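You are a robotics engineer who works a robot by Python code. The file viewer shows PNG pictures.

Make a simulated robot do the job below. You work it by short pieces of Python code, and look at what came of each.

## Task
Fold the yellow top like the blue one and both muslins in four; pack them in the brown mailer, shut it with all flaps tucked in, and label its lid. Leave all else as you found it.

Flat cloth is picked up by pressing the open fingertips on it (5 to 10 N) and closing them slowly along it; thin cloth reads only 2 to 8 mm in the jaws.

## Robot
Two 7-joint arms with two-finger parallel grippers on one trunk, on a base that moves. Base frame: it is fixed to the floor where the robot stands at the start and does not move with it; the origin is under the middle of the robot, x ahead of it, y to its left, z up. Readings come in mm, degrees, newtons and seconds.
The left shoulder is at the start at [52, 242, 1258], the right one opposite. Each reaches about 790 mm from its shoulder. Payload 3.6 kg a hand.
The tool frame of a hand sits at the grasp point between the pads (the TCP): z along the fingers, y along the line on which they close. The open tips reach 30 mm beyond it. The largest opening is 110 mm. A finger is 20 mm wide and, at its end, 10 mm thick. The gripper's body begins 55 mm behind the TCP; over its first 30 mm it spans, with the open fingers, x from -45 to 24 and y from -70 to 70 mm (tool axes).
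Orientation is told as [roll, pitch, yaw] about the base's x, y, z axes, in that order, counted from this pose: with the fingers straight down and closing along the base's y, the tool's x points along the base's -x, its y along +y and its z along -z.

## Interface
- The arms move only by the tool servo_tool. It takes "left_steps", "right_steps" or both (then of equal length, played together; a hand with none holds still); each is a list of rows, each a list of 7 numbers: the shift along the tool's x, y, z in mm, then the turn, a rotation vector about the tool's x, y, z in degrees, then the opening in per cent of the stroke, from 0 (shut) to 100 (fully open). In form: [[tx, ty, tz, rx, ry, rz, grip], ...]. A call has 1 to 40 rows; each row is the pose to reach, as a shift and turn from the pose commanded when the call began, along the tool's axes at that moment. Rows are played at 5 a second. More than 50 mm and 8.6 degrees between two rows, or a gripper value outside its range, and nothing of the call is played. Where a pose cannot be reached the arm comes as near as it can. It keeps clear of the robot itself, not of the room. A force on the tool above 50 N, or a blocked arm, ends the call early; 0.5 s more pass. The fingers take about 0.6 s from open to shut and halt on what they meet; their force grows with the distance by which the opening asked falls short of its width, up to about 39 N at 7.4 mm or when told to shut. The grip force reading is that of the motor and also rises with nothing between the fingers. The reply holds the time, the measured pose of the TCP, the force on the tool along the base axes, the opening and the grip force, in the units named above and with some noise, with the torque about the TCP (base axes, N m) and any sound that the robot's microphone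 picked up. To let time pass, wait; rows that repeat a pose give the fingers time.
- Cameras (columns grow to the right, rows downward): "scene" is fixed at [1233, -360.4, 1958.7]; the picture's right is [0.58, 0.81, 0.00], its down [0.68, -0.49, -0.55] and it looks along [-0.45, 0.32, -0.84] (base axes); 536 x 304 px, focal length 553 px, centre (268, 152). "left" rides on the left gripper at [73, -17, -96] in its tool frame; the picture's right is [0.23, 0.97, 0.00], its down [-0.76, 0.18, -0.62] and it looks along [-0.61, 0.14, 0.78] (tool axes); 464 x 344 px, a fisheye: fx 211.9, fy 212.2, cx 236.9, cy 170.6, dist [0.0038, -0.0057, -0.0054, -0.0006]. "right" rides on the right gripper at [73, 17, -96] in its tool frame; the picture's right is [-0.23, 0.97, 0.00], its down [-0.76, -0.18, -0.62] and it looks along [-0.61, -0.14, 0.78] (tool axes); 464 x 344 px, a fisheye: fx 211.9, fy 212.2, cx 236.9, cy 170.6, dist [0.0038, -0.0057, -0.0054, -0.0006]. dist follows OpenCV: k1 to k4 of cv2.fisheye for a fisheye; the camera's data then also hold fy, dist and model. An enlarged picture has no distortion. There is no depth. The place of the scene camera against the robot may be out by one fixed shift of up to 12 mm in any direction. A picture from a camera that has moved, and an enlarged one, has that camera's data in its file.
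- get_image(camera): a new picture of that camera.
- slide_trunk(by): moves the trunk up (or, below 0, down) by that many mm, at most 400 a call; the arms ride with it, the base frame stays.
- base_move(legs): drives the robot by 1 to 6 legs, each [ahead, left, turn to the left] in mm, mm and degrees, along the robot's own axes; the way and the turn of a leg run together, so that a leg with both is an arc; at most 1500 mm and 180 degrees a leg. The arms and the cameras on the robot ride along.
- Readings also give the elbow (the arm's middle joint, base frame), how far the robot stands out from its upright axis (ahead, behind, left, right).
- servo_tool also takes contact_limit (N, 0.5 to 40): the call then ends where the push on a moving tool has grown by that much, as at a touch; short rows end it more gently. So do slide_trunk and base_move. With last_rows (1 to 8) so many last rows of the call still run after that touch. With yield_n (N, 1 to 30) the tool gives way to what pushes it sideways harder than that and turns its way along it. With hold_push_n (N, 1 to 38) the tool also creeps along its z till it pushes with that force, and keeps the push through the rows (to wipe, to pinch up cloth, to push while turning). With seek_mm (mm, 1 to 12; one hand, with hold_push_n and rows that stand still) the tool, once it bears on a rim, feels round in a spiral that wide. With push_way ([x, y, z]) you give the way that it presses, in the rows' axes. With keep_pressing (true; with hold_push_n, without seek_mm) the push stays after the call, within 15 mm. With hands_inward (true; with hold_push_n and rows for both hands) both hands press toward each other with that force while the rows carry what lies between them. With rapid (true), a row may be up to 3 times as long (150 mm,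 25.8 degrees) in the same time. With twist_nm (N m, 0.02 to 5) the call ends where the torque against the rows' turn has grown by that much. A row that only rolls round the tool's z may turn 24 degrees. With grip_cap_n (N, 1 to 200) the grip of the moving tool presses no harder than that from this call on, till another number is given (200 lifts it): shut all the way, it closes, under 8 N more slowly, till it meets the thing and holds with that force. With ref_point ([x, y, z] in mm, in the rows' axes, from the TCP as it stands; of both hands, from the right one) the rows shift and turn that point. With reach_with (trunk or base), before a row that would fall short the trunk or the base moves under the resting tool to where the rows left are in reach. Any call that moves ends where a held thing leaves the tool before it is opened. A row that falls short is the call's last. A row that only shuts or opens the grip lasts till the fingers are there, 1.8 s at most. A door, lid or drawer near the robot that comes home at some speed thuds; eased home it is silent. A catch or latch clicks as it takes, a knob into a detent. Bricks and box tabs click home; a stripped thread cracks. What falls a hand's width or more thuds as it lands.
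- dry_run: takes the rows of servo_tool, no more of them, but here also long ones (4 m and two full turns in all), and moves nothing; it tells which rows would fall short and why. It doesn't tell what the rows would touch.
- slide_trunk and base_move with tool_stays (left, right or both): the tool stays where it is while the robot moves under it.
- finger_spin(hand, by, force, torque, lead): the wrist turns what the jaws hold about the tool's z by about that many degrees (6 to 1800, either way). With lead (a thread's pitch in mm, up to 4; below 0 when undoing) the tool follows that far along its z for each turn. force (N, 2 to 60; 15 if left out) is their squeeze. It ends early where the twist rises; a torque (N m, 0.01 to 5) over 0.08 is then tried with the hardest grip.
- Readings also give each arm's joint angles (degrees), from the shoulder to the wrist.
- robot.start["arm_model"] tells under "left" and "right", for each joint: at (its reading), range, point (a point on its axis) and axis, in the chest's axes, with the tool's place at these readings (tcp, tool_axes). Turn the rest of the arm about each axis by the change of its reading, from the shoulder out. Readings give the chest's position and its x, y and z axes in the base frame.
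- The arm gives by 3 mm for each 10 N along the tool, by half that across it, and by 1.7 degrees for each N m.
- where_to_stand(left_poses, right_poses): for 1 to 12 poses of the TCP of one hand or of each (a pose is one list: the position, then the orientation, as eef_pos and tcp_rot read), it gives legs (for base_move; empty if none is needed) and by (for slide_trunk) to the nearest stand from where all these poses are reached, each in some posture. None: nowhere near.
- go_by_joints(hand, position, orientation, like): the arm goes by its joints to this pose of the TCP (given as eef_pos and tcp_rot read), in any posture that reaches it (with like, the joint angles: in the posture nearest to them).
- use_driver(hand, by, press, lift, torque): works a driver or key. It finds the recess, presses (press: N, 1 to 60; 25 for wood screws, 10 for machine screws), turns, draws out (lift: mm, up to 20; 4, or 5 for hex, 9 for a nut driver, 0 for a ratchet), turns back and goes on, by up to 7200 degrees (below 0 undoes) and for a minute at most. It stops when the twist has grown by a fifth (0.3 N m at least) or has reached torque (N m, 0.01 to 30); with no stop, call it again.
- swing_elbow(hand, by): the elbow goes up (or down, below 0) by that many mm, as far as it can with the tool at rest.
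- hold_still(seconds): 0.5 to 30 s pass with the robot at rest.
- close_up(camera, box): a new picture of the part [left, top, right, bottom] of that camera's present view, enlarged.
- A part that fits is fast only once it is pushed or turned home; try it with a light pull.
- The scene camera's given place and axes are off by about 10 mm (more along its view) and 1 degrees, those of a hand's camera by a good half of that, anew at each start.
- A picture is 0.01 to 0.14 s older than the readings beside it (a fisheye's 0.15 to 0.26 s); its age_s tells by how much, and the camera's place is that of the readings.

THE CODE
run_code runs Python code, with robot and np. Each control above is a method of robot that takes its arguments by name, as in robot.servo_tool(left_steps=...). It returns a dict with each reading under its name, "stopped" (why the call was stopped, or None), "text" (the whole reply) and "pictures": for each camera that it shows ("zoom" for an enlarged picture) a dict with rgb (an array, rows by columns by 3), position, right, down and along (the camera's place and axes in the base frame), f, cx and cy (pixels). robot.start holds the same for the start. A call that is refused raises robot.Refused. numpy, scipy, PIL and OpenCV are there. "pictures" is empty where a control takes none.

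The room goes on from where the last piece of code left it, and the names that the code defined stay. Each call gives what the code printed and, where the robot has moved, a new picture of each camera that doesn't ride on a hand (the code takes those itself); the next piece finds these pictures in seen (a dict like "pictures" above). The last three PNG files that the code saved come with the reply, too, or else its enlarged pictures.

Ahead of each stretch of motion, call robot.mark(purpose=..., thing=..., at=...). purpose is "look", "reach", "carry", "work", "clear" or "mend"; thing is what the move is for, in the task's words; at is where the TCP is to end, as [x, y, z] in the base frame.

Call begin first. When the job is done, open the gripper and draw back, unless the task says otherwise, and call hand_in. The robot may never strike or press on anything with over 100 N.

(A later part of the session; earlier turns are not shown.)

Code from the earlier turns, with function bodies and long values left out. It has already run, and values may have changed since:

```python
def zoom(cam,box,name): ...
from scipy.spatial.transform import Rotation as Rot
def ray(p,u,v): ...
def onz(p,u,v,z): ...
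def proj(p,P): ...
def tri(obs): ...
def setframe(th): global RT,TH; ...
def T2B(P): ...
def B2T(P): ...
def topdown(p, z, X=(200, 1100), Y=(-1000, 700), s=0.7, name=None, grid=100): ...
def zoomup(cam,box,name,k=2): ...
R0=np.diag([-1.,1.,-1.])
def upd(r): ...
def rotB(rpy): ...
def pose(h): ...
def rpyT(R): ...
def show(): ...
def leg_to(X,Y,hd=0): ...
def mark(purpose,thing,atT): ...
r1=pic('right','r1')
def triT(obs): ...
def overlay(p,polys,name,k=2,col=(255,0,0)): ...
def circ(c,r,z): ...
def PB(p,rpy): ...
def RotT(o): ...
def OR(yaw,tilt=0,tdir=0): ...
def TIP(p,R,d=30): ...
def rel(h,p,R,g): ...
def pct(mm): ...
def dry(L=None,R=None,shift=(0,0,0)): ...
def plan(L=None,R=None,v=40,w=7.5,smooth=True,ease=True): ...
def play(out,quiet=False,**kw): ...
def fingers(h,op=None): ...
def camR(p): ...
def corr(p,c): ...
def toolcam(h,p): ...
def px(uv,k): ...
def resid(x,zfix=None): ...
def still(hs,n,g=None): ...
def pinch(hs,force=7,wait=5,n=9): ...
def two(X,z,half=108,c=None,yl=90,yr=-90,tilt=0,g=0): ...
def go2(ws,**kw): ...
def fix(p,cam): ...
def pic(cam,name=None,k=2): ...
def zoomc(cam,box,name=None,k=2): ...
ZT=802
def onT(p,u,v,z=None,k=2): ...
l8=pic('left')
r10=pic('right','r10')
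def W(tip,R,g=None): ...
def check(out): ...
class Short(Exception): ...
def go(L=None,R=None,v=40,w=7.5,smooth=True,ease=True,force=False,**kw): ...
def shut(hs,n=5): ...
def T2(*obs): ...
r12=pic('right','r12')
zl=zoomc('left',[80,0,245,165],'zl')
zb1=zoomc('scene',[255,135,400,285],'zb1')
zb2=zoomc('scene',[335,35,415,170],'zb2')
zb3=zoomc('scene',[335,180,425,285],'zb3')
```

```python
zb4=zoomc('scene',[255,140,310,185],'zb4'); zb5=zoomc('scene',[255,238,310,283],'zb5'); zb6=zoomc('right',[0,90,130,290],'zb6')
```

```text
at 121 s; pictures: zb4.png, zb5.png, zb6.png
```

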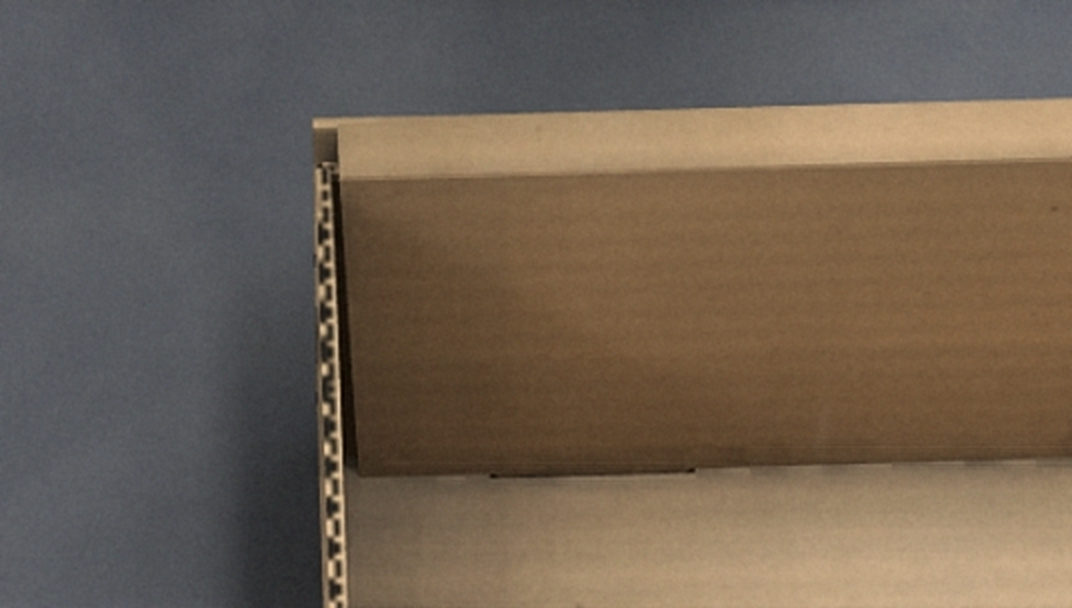

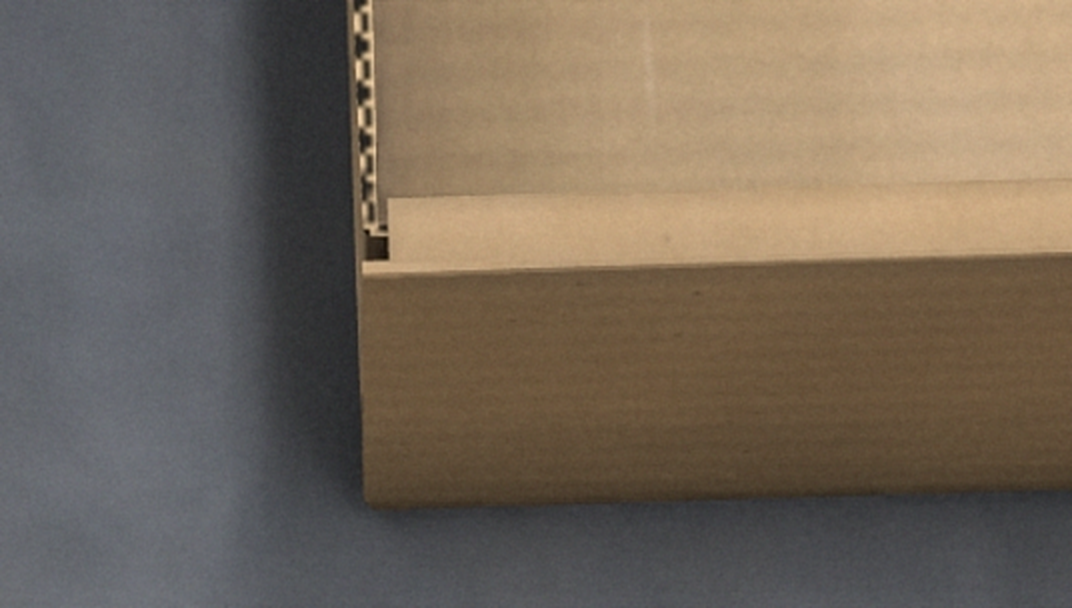

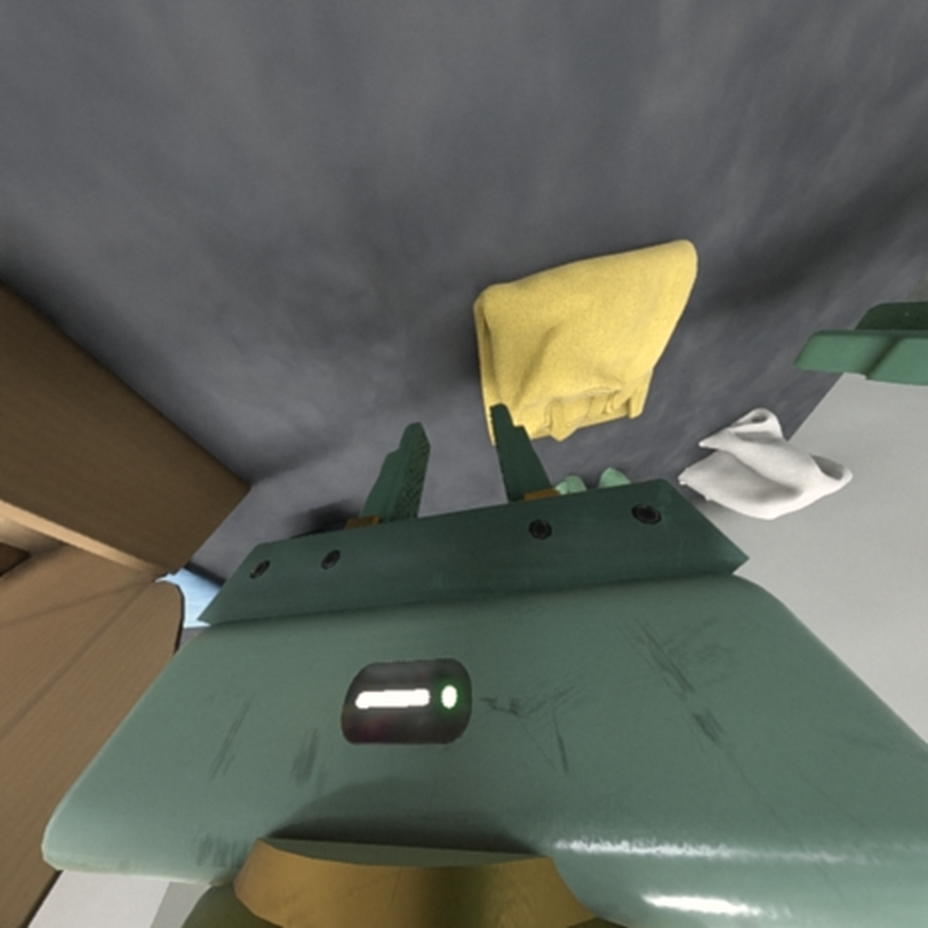

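```python
def onplane(p,u,v,P0,n,k=2):
    d=B2T(ray(p,(u+0.5)/k-0.5,(v+0.5)/k-0.5)); o=B2T(p['position']); n=np.array(n,float)
    return (o+d*((np.array(P0)-o)@n)/(d@n)).round(1)
a=onT(zb1,303,568,ZT); b=onT(zb1,686,556,ZT); print('bottom FR',a,'BR',b)
print('top FR',onplane(zb1,301,498,a,[0,1,0]),'top BR',onplane(zb1,707,486,b,[0,1,0]))
H=onplane(zb1,301,498,a,[0,1,0])[2]
for n,uv in dict(FL=(286,57),BL=(646,47),FLin=(296,73),FRin=(310,478)).items(): print(n,onT(zb1,*uv,H))
print('floor',onT(zb1,627,152,ZT+3),onT(zb1,300,163,ZT+3))
print('r1: bottom FL',onT(fix(r1,'right'),128,258,ZT),'r12 bottom FL',onT(r12,36,190,ZT),'BL',onT(r12,146,375,ZT))
print(T2((zb1,286,57),(fix(r1,'right'),55,327)), T2((zb1,646,47),(r12,92,483)))
# lid: side crease lines lie in planes Y=const
yR=onT(zb1,703,470,H)[1]; yL=onT(zb1,644,65,H)[1]; print(yR,yL)
print('lid corner R',onplane(zb3,572,125,[0,yR,0],[0,1,0]),'L',onplane(zb2,507,275,[0,yL,0],[0,1,0]))
print('flap top R',onplane(zb3,650,0,[0,yR,0],[0,1,0]))
```

```text
bottom FR [ 398.8 -787.3  802. ] BR [ 603.8 -784.2  802. ]
top FR [ 398.  -787.3  899.1] top BR [ 600.6 -784.2  898.2]
FL [ 394.1 -524.6  899.1]
BL [ 596.7 -521.7  899.1]
FLin [ 399.5 -535.4  899.1]
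FRin [ 402.6 -776.8  899.1]
floor [ 596.  -534.1  805. ] [ 401.4 -538.   805. ]
r1: bottom FL [ 401.4 -523.1  802. ] r12 bottom FL [ 437.1 -523.2  802. ] BL [ 596.1 -523.4  802. ]
(array([ 396.1, -524.2,  899. ]), array([1.9, 1.9])) (array([ 595.2, -523.9,  901.9]), array([0.9, 0.9]))
-776.0 -533.7
lid corner R [ 598.  -776.  1111.8] L [ 597.8 -533.7 1096.7]
flap top R [ 606.8 -776.  1184.8]
at 121 s; pictures: none, as the robot has not moved
```

```python
topdown(l8,0,X=(-700,900),Y=(-400,1500),s=0.5,name='td_l',grid=200);
topdown(r10,0,X=(-300,1000),Y=(-1200,700),s=0.5,name='td_r',grid=200);
zg=zoomc('scene',[372,0,450,75],'zg')
```

```text
at 121 s; pictures: td_l.png, td_r.png, zg.png
```

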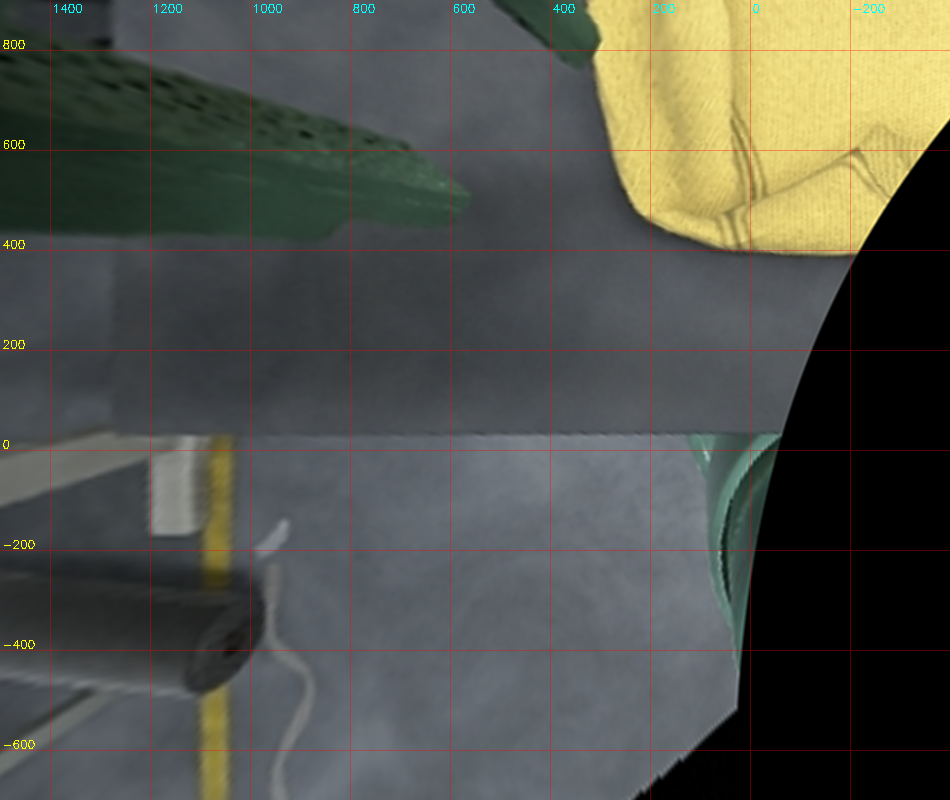

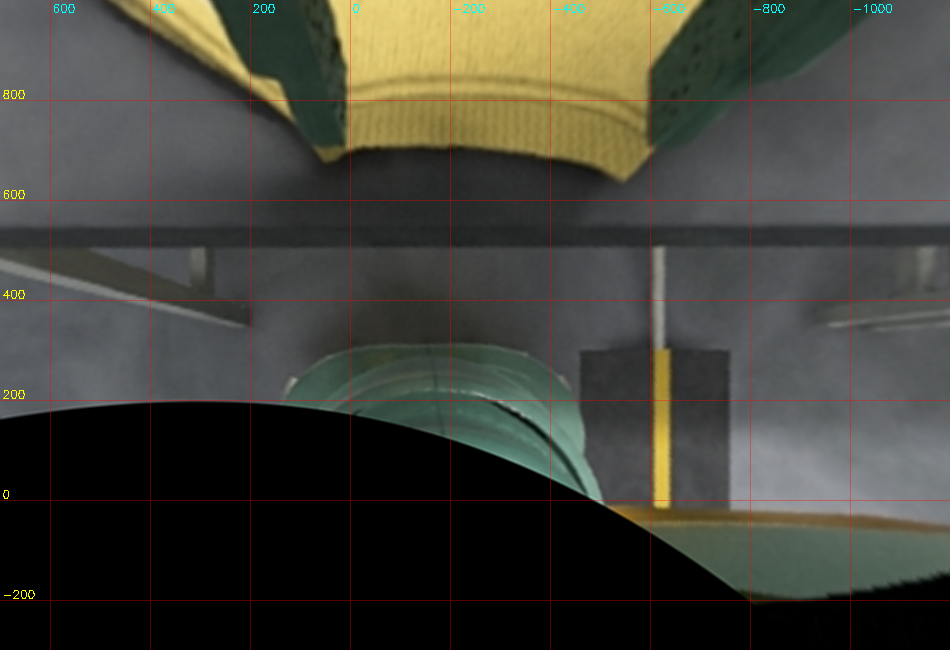

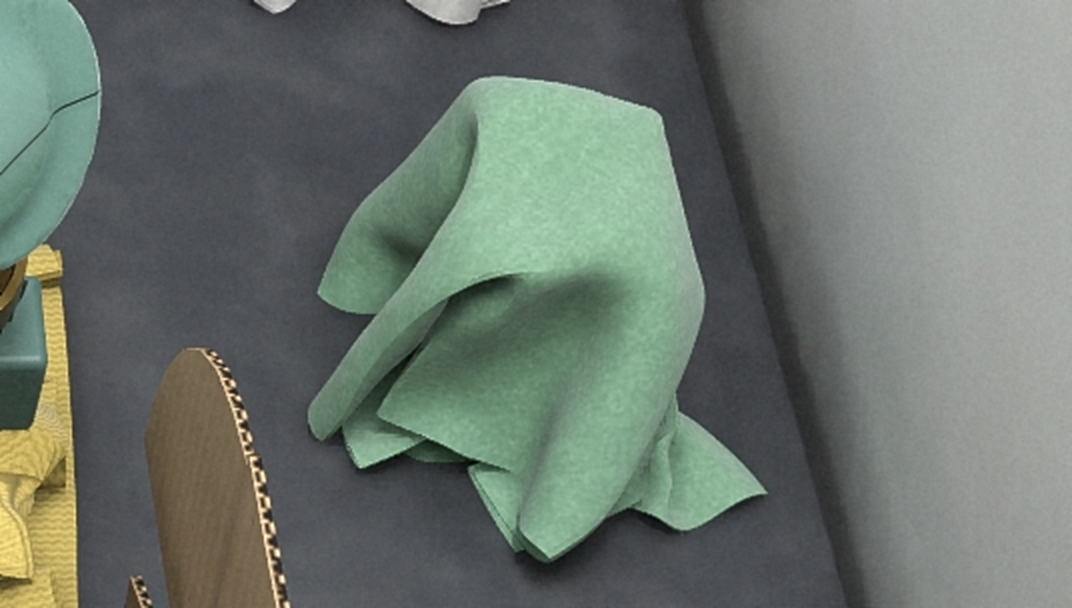

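```python
mark('reach','yellow top',[558,-45,838])
Lw=[([570,60,975],OR(0,10,0),pct(40)),([600,120,1000],OR(0,20,0),pct(40)),([610,125,1005],OR(0,24,0),pct(40))]
Rw=[([555,-170,935],OR(-50),pct(70)),([558,-55,905],OR(-88),pct(85)),([558,-46,848],OR(-90),pct(85))]
r=go(Lw,Rw,v=[40,35,20])
l12=pic('left','l12'); r12=pic('right','r12')
topdown(r12,806,X=(420,700),Y=(-290,30),s=3,name='td_r',grid=50);
```

```text
left [ 610.2  125.6 1004.1] [ -0.5 -24.2   0. ] F [-0.2  0.3  0.2] open 40.9 gf 0.0
right [556.9 -46.5 848. ] [  0.1  -0.2 -89.9] F [ 0.  -0.4  0.1] open 86.2 gf 0.1
base [  96. -151.] 0.4 chest [ 130. -149. 1260.] stop None t 124.5
at 125 s; pictures: scene, l12.png, r12.png, td_r.png
```

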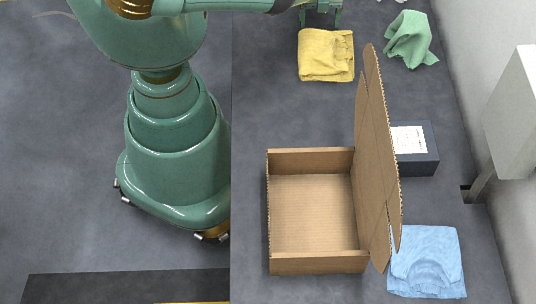

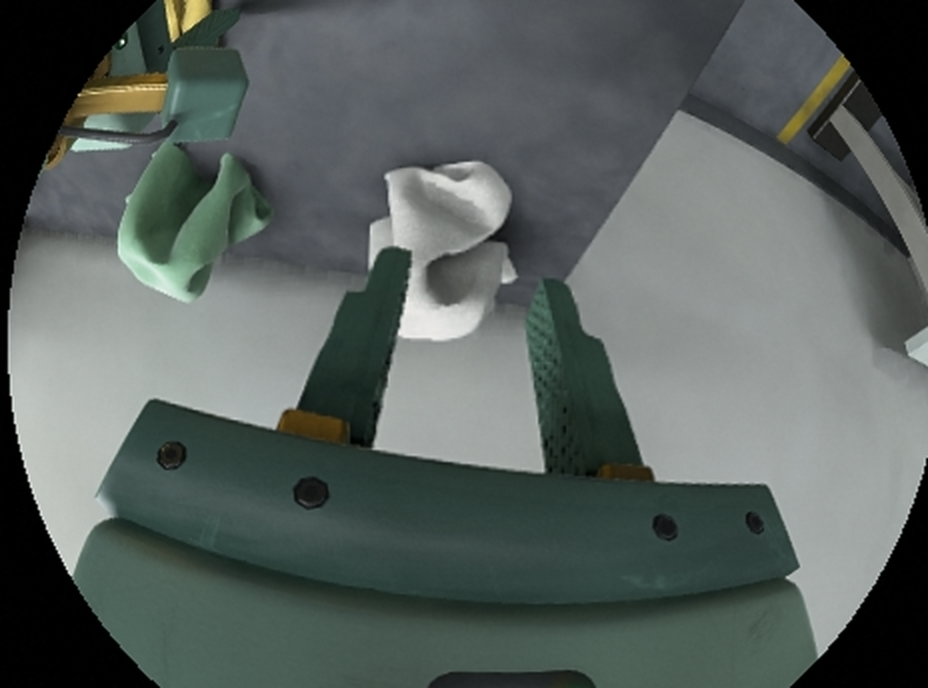

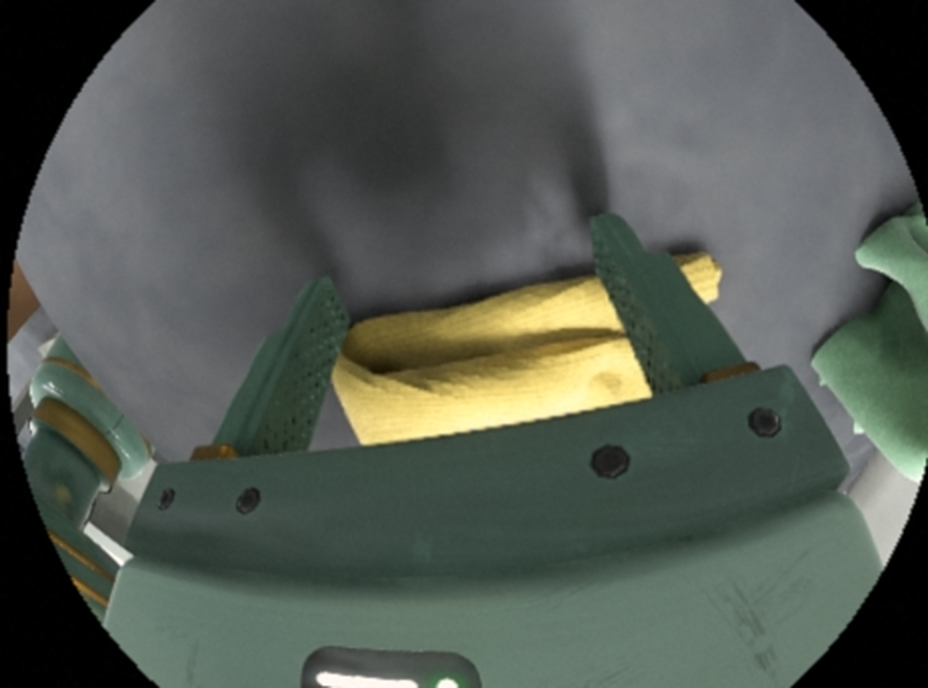

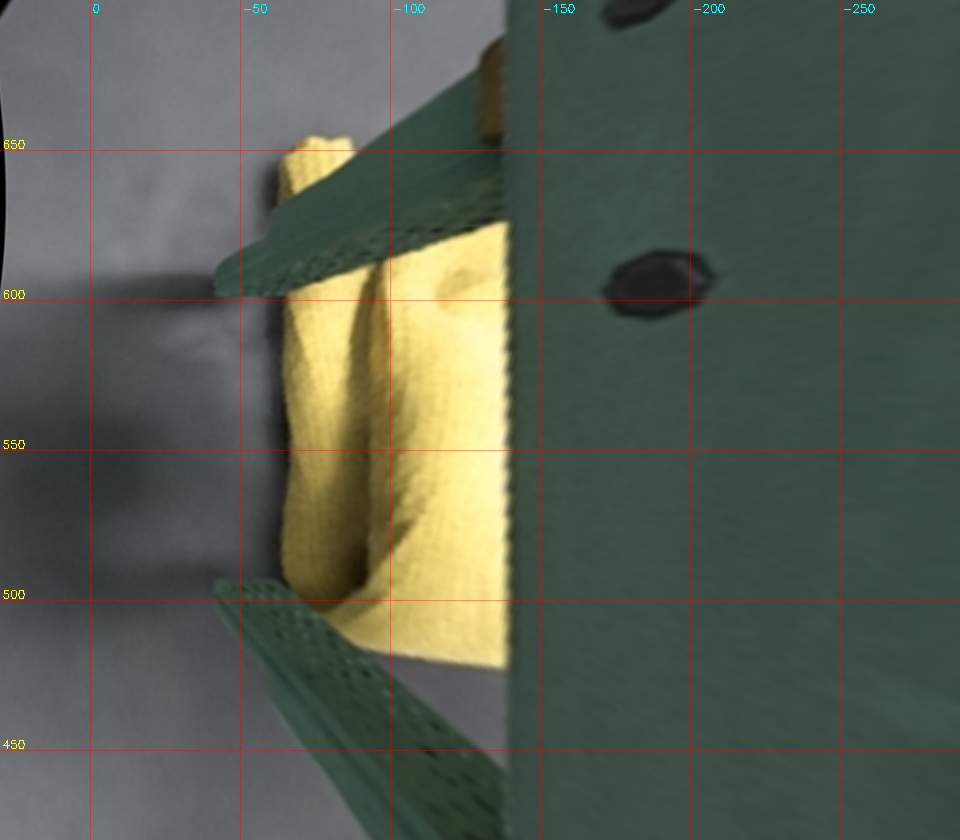

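```python
zw=zoomc('left',[165,60,285,180],'zw'); zg2=zoomc('left',[45,55,150,160],'zg2')
mark('carry','yellow top',[562,-272,837])
r=go(R=[([563,-46,836.5],OR(-90),pct(76)),([563,-70,836.5],OR(-90),pct(76)),([562,-130,836.5],OR(-90),pct(76))],v=[10,10,16])
zs=zoomc('scene',[270,10,380,130],'zs')
```

```text
left [ 609.7  125.  1004.4] [ -0.5 -24.2   0. ] F [-0.1  0.   0.2] open 40.9 gf 0.0
right [ 562.4 -129.7  836.3] [  0.2   0.3 -89.9] F [0.5 0.2 0.1] open 76.2 gf 0.0
base [  96. -151.] 0.4 chest [ 130. -149. 1259.] stop None t 126.7
at 127 s; pictures: scene, zw.png, zg2.png, zs.png
```

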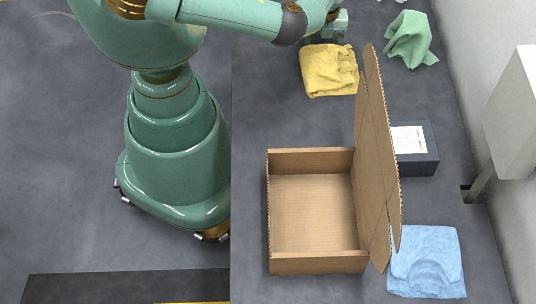

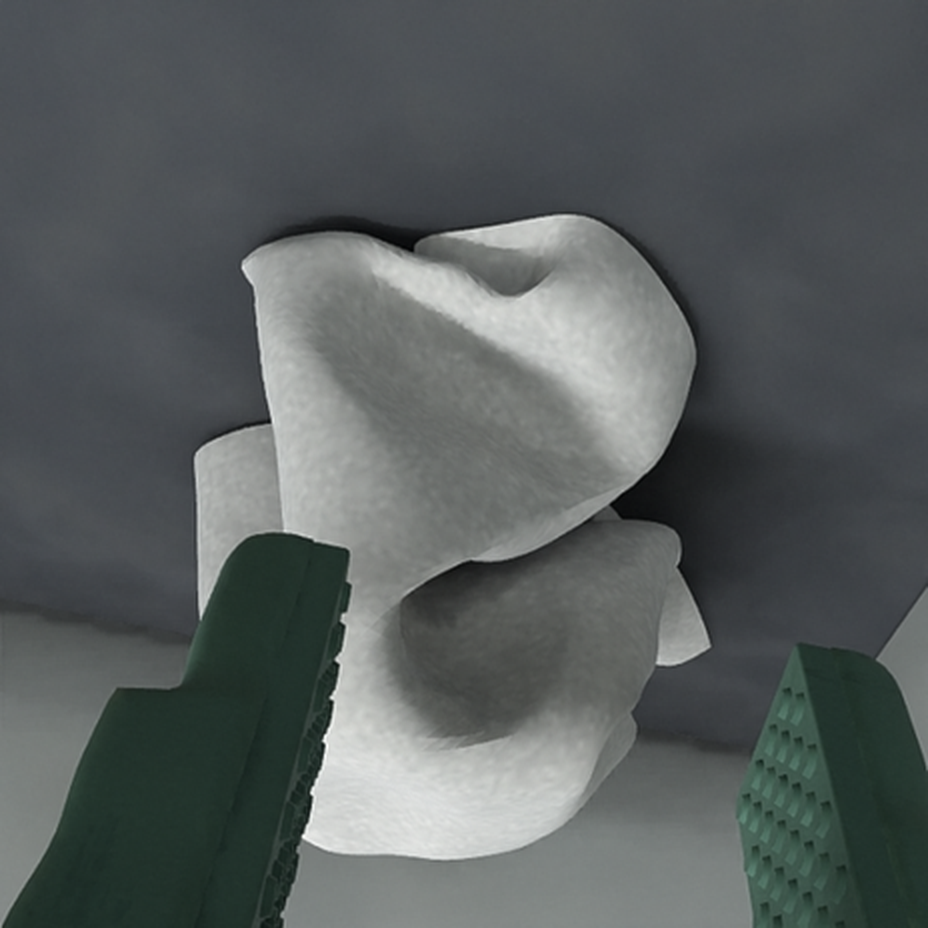

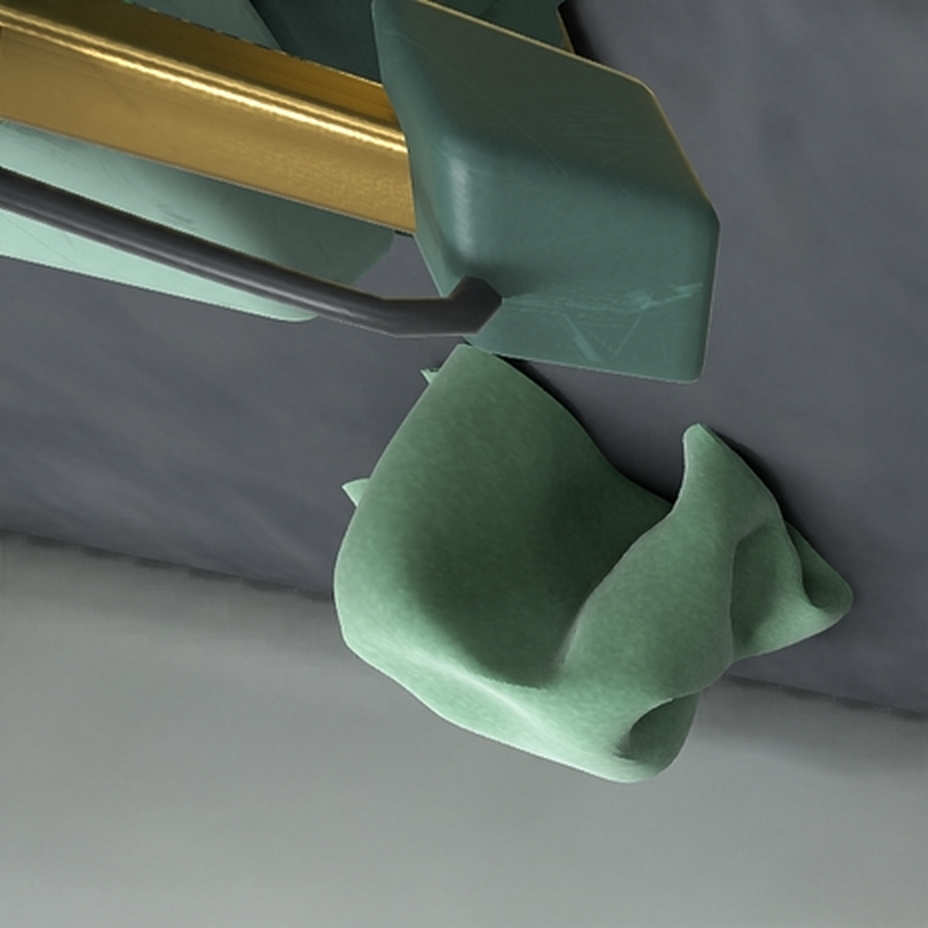

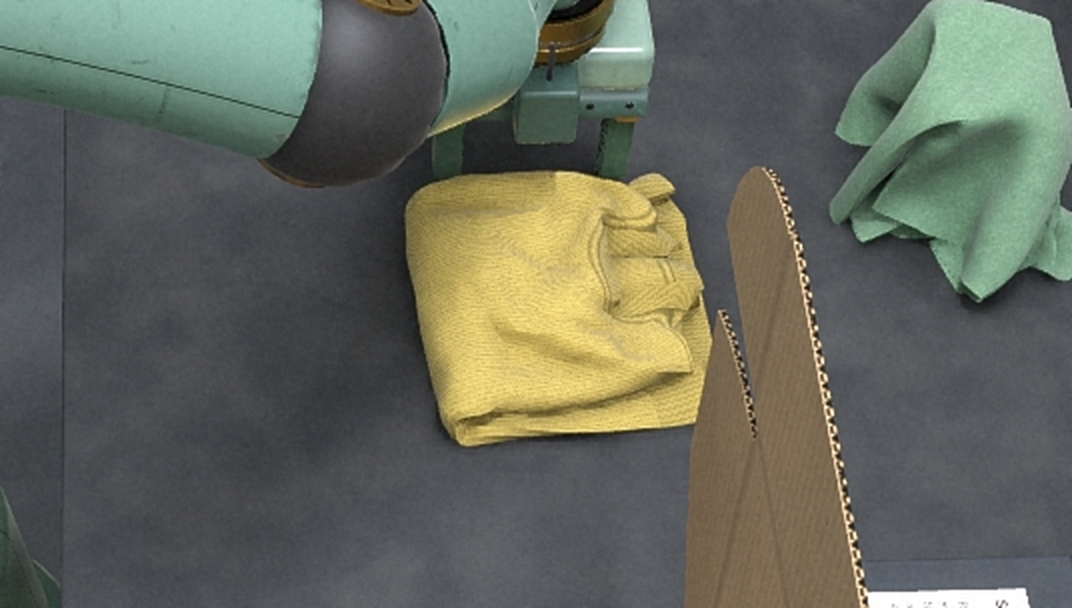

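```python
r12=pic('right','r12'); l12=pic('left','l12')
topdown(zs,812,X=(440,700),Y=(-340,-80),s=3,name='td_s',grid=50);
```

```text
at 127 s; pictures: r12.png, l12.png, td_s.png
```

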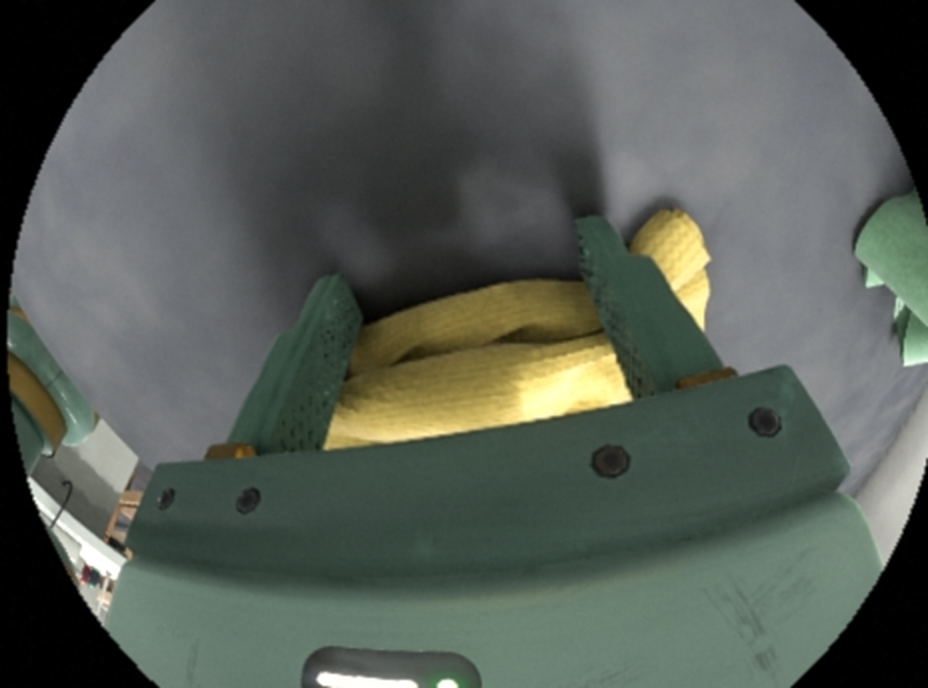

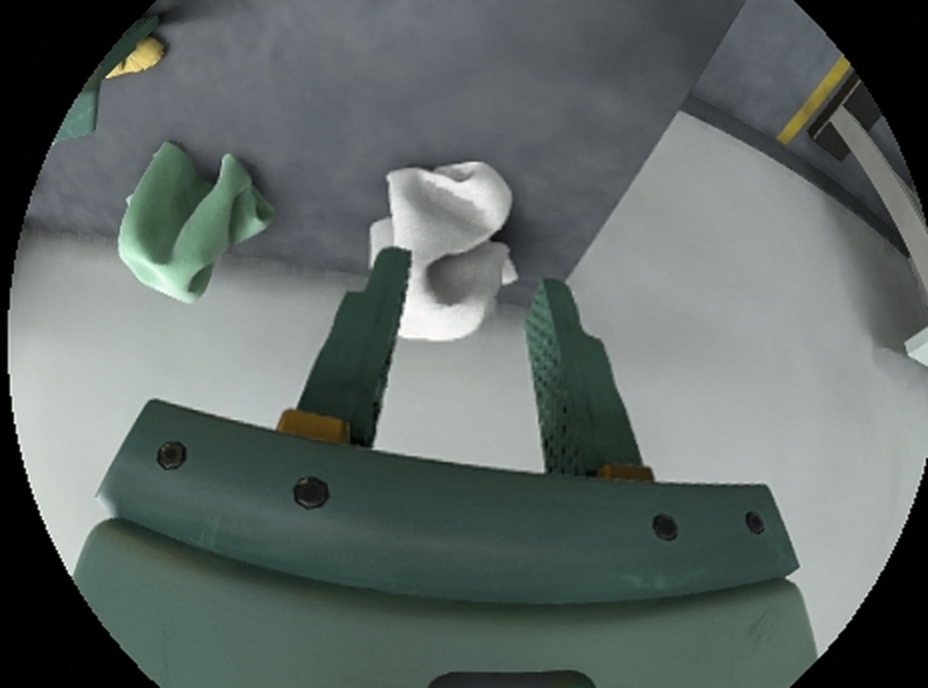

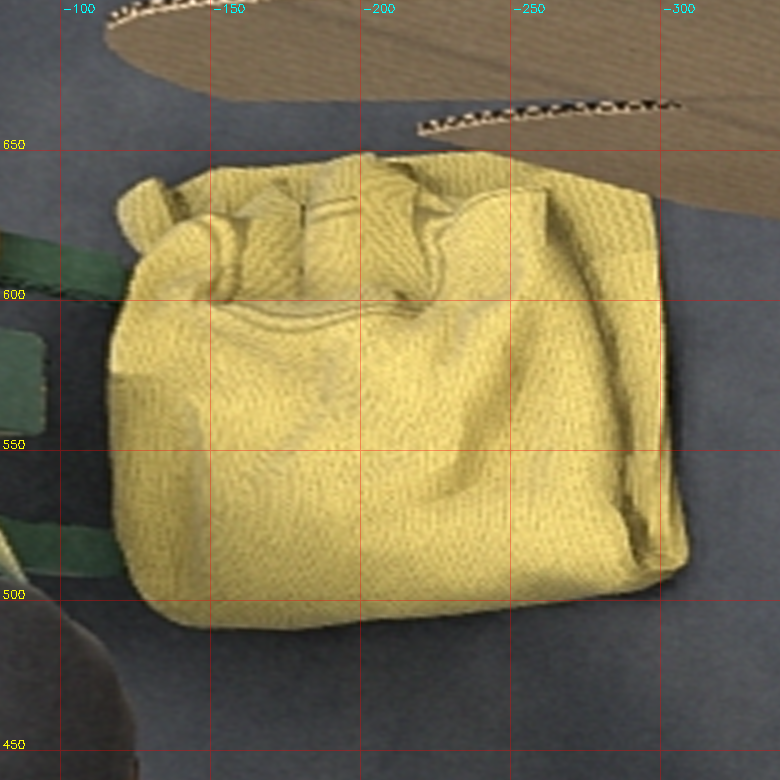

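```python
r=go(R=[([560,-200,836.5],OR(-95),pct(76)),([556,-275,836.5],OR(-96),pct(76))],v=18)
mark('reach','green muslin',[640,-215,950])
r=go(R=[([556,-258,845],OR(-95),pct(76)),([560,-240,915],OR(-75),pct(60)),([640,-225,960],OR(20,25,20),pct(36))],v=[14,30,40])
r12=pic('right','r12'); zs=zoomc('scene',[280,60,380,160],'zs')
```

```text
left [ 609.8  124.9 1004.3] [ -0.5 -24.2   0. ] F [-0.2  0.1  0.3] open 40.9 gf 0.1
right [ 555.5 -275.5  836.6] [ -0.4  -0.3 -96.2] F [ 0.4 -0.2  0.6] open 76.2 gf 0.1
base [  96. -151.] 0.4 chest [ 130. -149. 1260.] stop None t 129.1
left [ 610.2  125.1 1004. ] [ -0.5 -24.2   0. ] F [0.2 0.2 0.3] open 40.9 gf 0.0
right [ 639.6 -224.7  960.1] [ -0.  -25.3  19.9] F [-0.8  0.3  0.2] open 35.0 gf 0.1
base [  96. -151.] 0.4 chest [ 130. -149. 1260.] stop None t 133.4
at 133 s; pictures: scene, r12.png, zs.png
```

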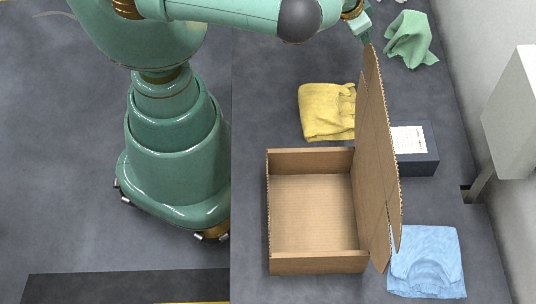

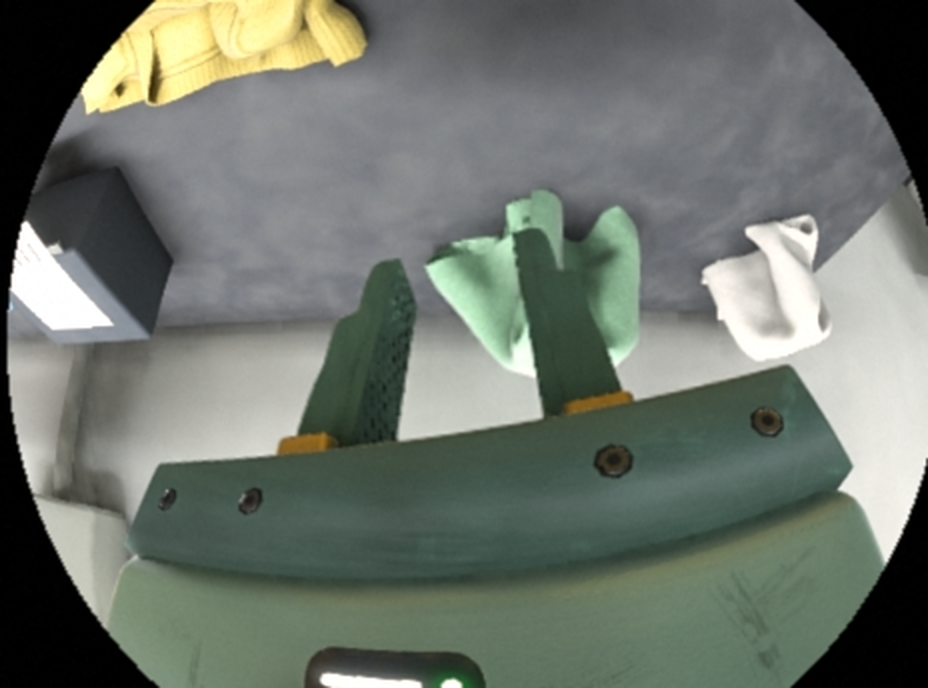

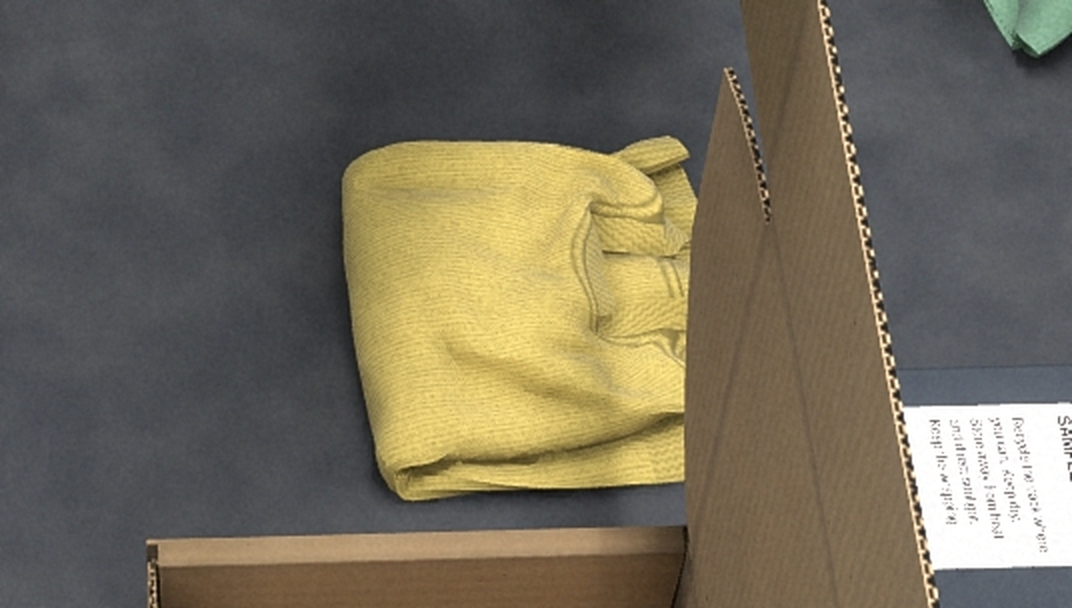

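```python
zg3=zoomc('scene',[380,35,445,75],'zg3'); zg4=zoomc('right',[205,85,325,195],'zg4'); zg5=zoomc('left',[45,55,150,160],'zg5')
```

```text
at 133 s; pictures: zg3.png, zg4.png, zg5.png
```

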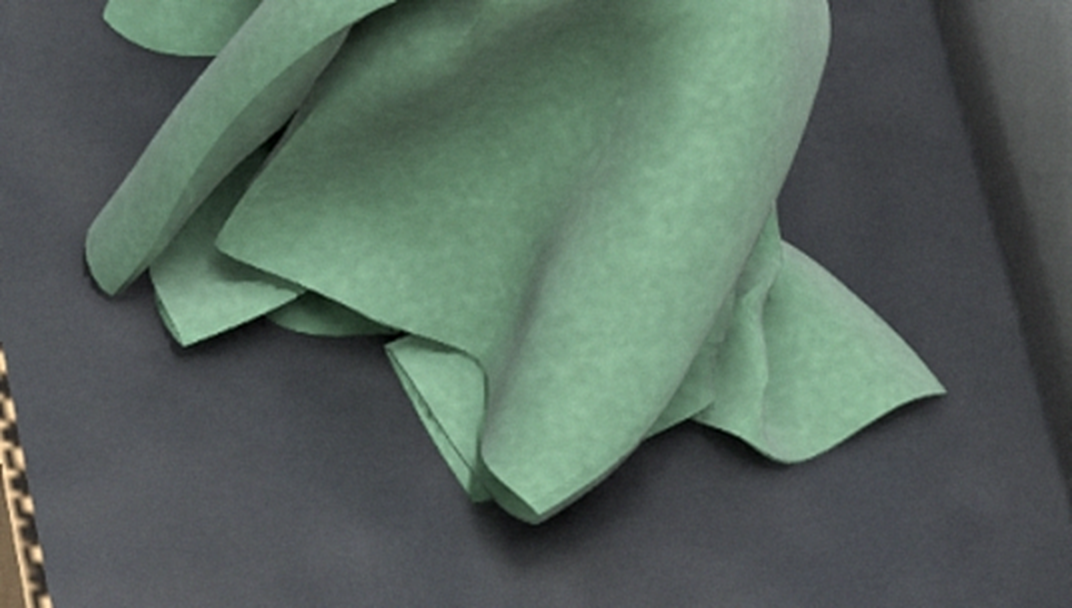

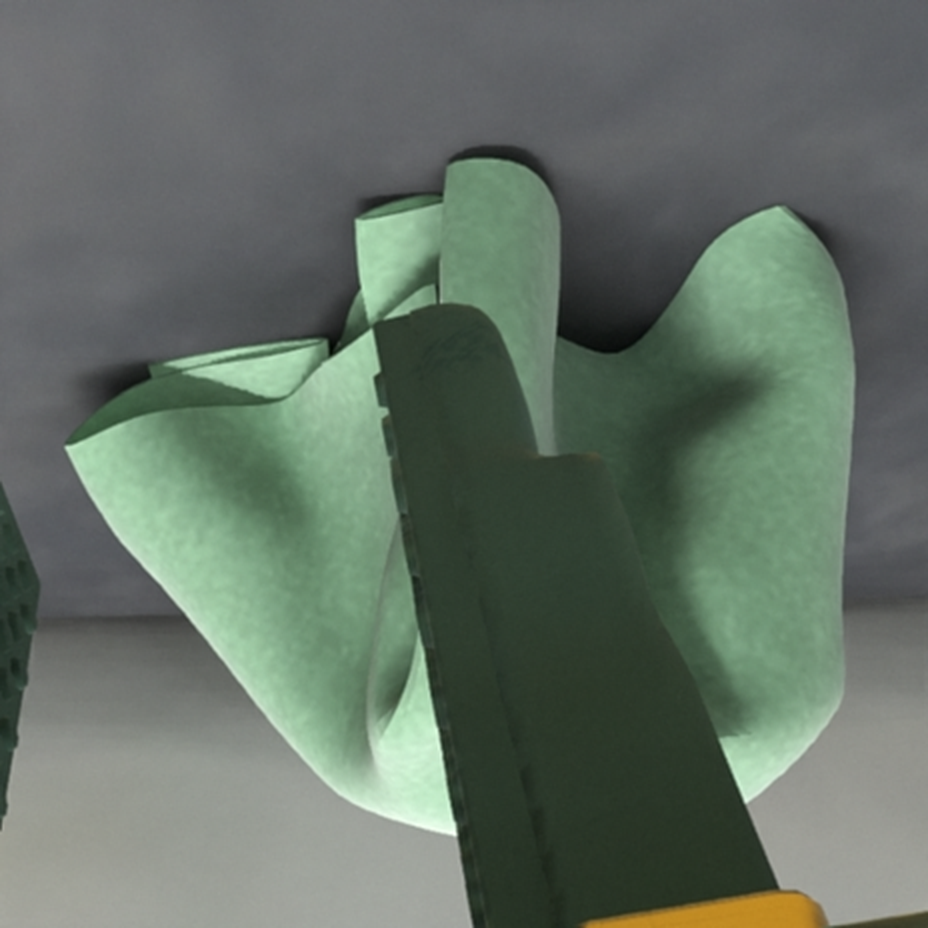

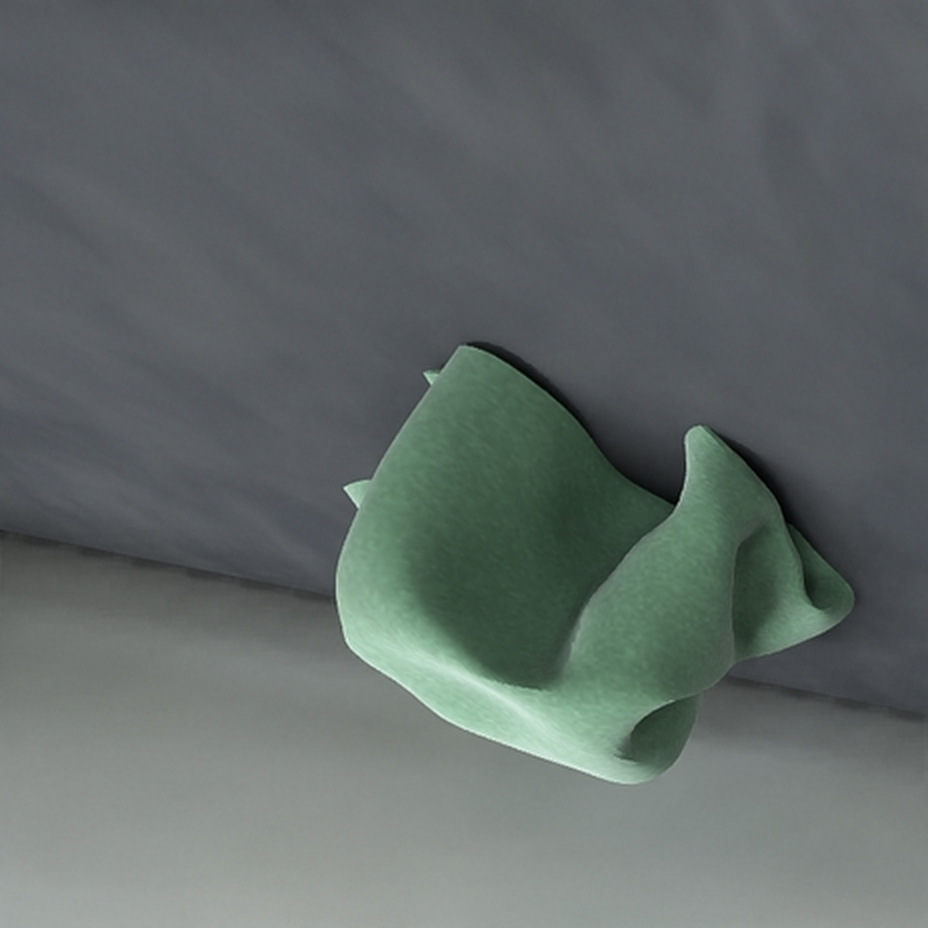

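```python
topdown(zg,804,X=(690,930),Y=(-260,20),s=3.5,name='td_s',grid=50);
print(onT(zg3,945,392),onT(zg3,790,462),onT(zg3,782,240),onT(zg3,695,420))
print('right lobe',T2((zg3,538,514),(zg4,66,444)),'near lobe',T2((zg3,110,293),(zg4,447,165)),'under',T2((zg3,472,498),(zg4,150,366)),T2((zg3,184,346),(zg4,357,218)))
print('wall',onT(zg3,1000,200,ZT))
def PB(p,R):
    R=RT@RotT(R)@R0
    return [float(x) for x in T2B(p)]+[float(x) for x in Rot.from_matrix(R).as_euler('xyz',degrees=True)]
for t in (20,35,45):
    R_=OR(30,t,30); print(t,robot.where_to_stand(right_poses=[PB(TIP([862,-175,804],R_),R_)])['text'])
```

```text
[ 878.1 -179.3  804. ] [ 847.  -195.6  804. ] [ 855.1 -141.4  804. ] [ 831.6 -185.2  804. ]
right lobe (array([ 793.4, -223.2,  824.1]), array([1.4, 1.4])) near lobe (array([ 729. , -155.8,  810.3]), array([1.8, 1.8])) under (array([ 788.1, -204.7,  807.9]), array([1.5, 1.5])) (array([ 740.3, -170.5,  812.1]), array([2., 2.]))
wall [ 897.9 -130.3  802. ]
20 legs: [[0.0, 0.0, 30.0]]
by: -200.0
35 legs: [[75.0, 75.0, 0.0], [0.0, 0.0, 15.0]]
by: -100.0
45 legs: []
by: -300.0
at 133 s; pictures: scene, td_s.png
```

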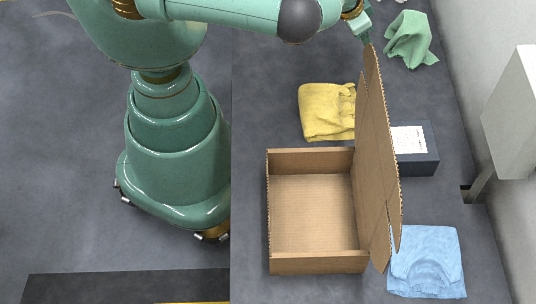

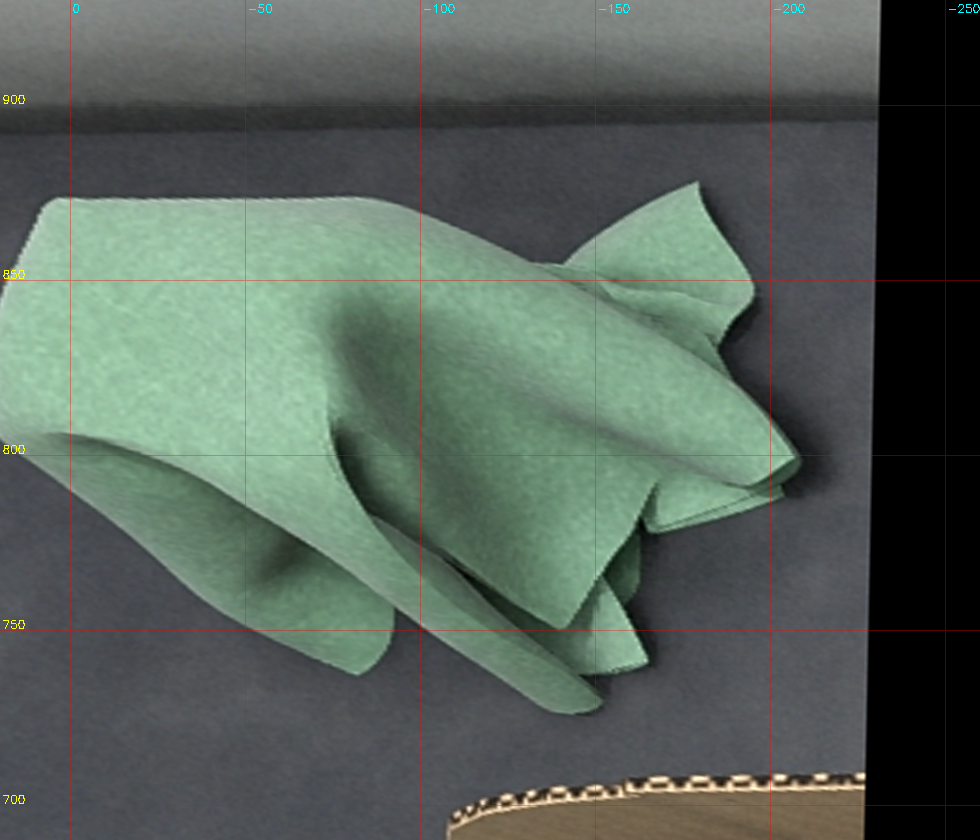

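```python
Rg=OR(42,40,42)
mark('reach','green muslin',[722,-162,838])
r=go(R=[W([705,-178,862],Rg,pct(36)),W([722,-163,836],Rg,pct(36))],v=[30,15])
r12=pic('right','r12'); zs=zoomc('scene',[360,10,450,80],'zs')
```

```text
left [ 610.1  124.9 1004.1] [ -0.5 -24.2   0. ] F [ 0.  -0.2  0.2] open 40.9 gf 0.1
right [ 707.5 -175.6  858.7] [  0.5 -39.9  41.7] F [-1.3  1.  -0.4] open 35.0 gf 0.1
base [  96. -151.] 0.4 chest [ 130. -149. 1260.] stop None t 135.3
at 135 s; pictures: scene, r12.png, zs.png
```

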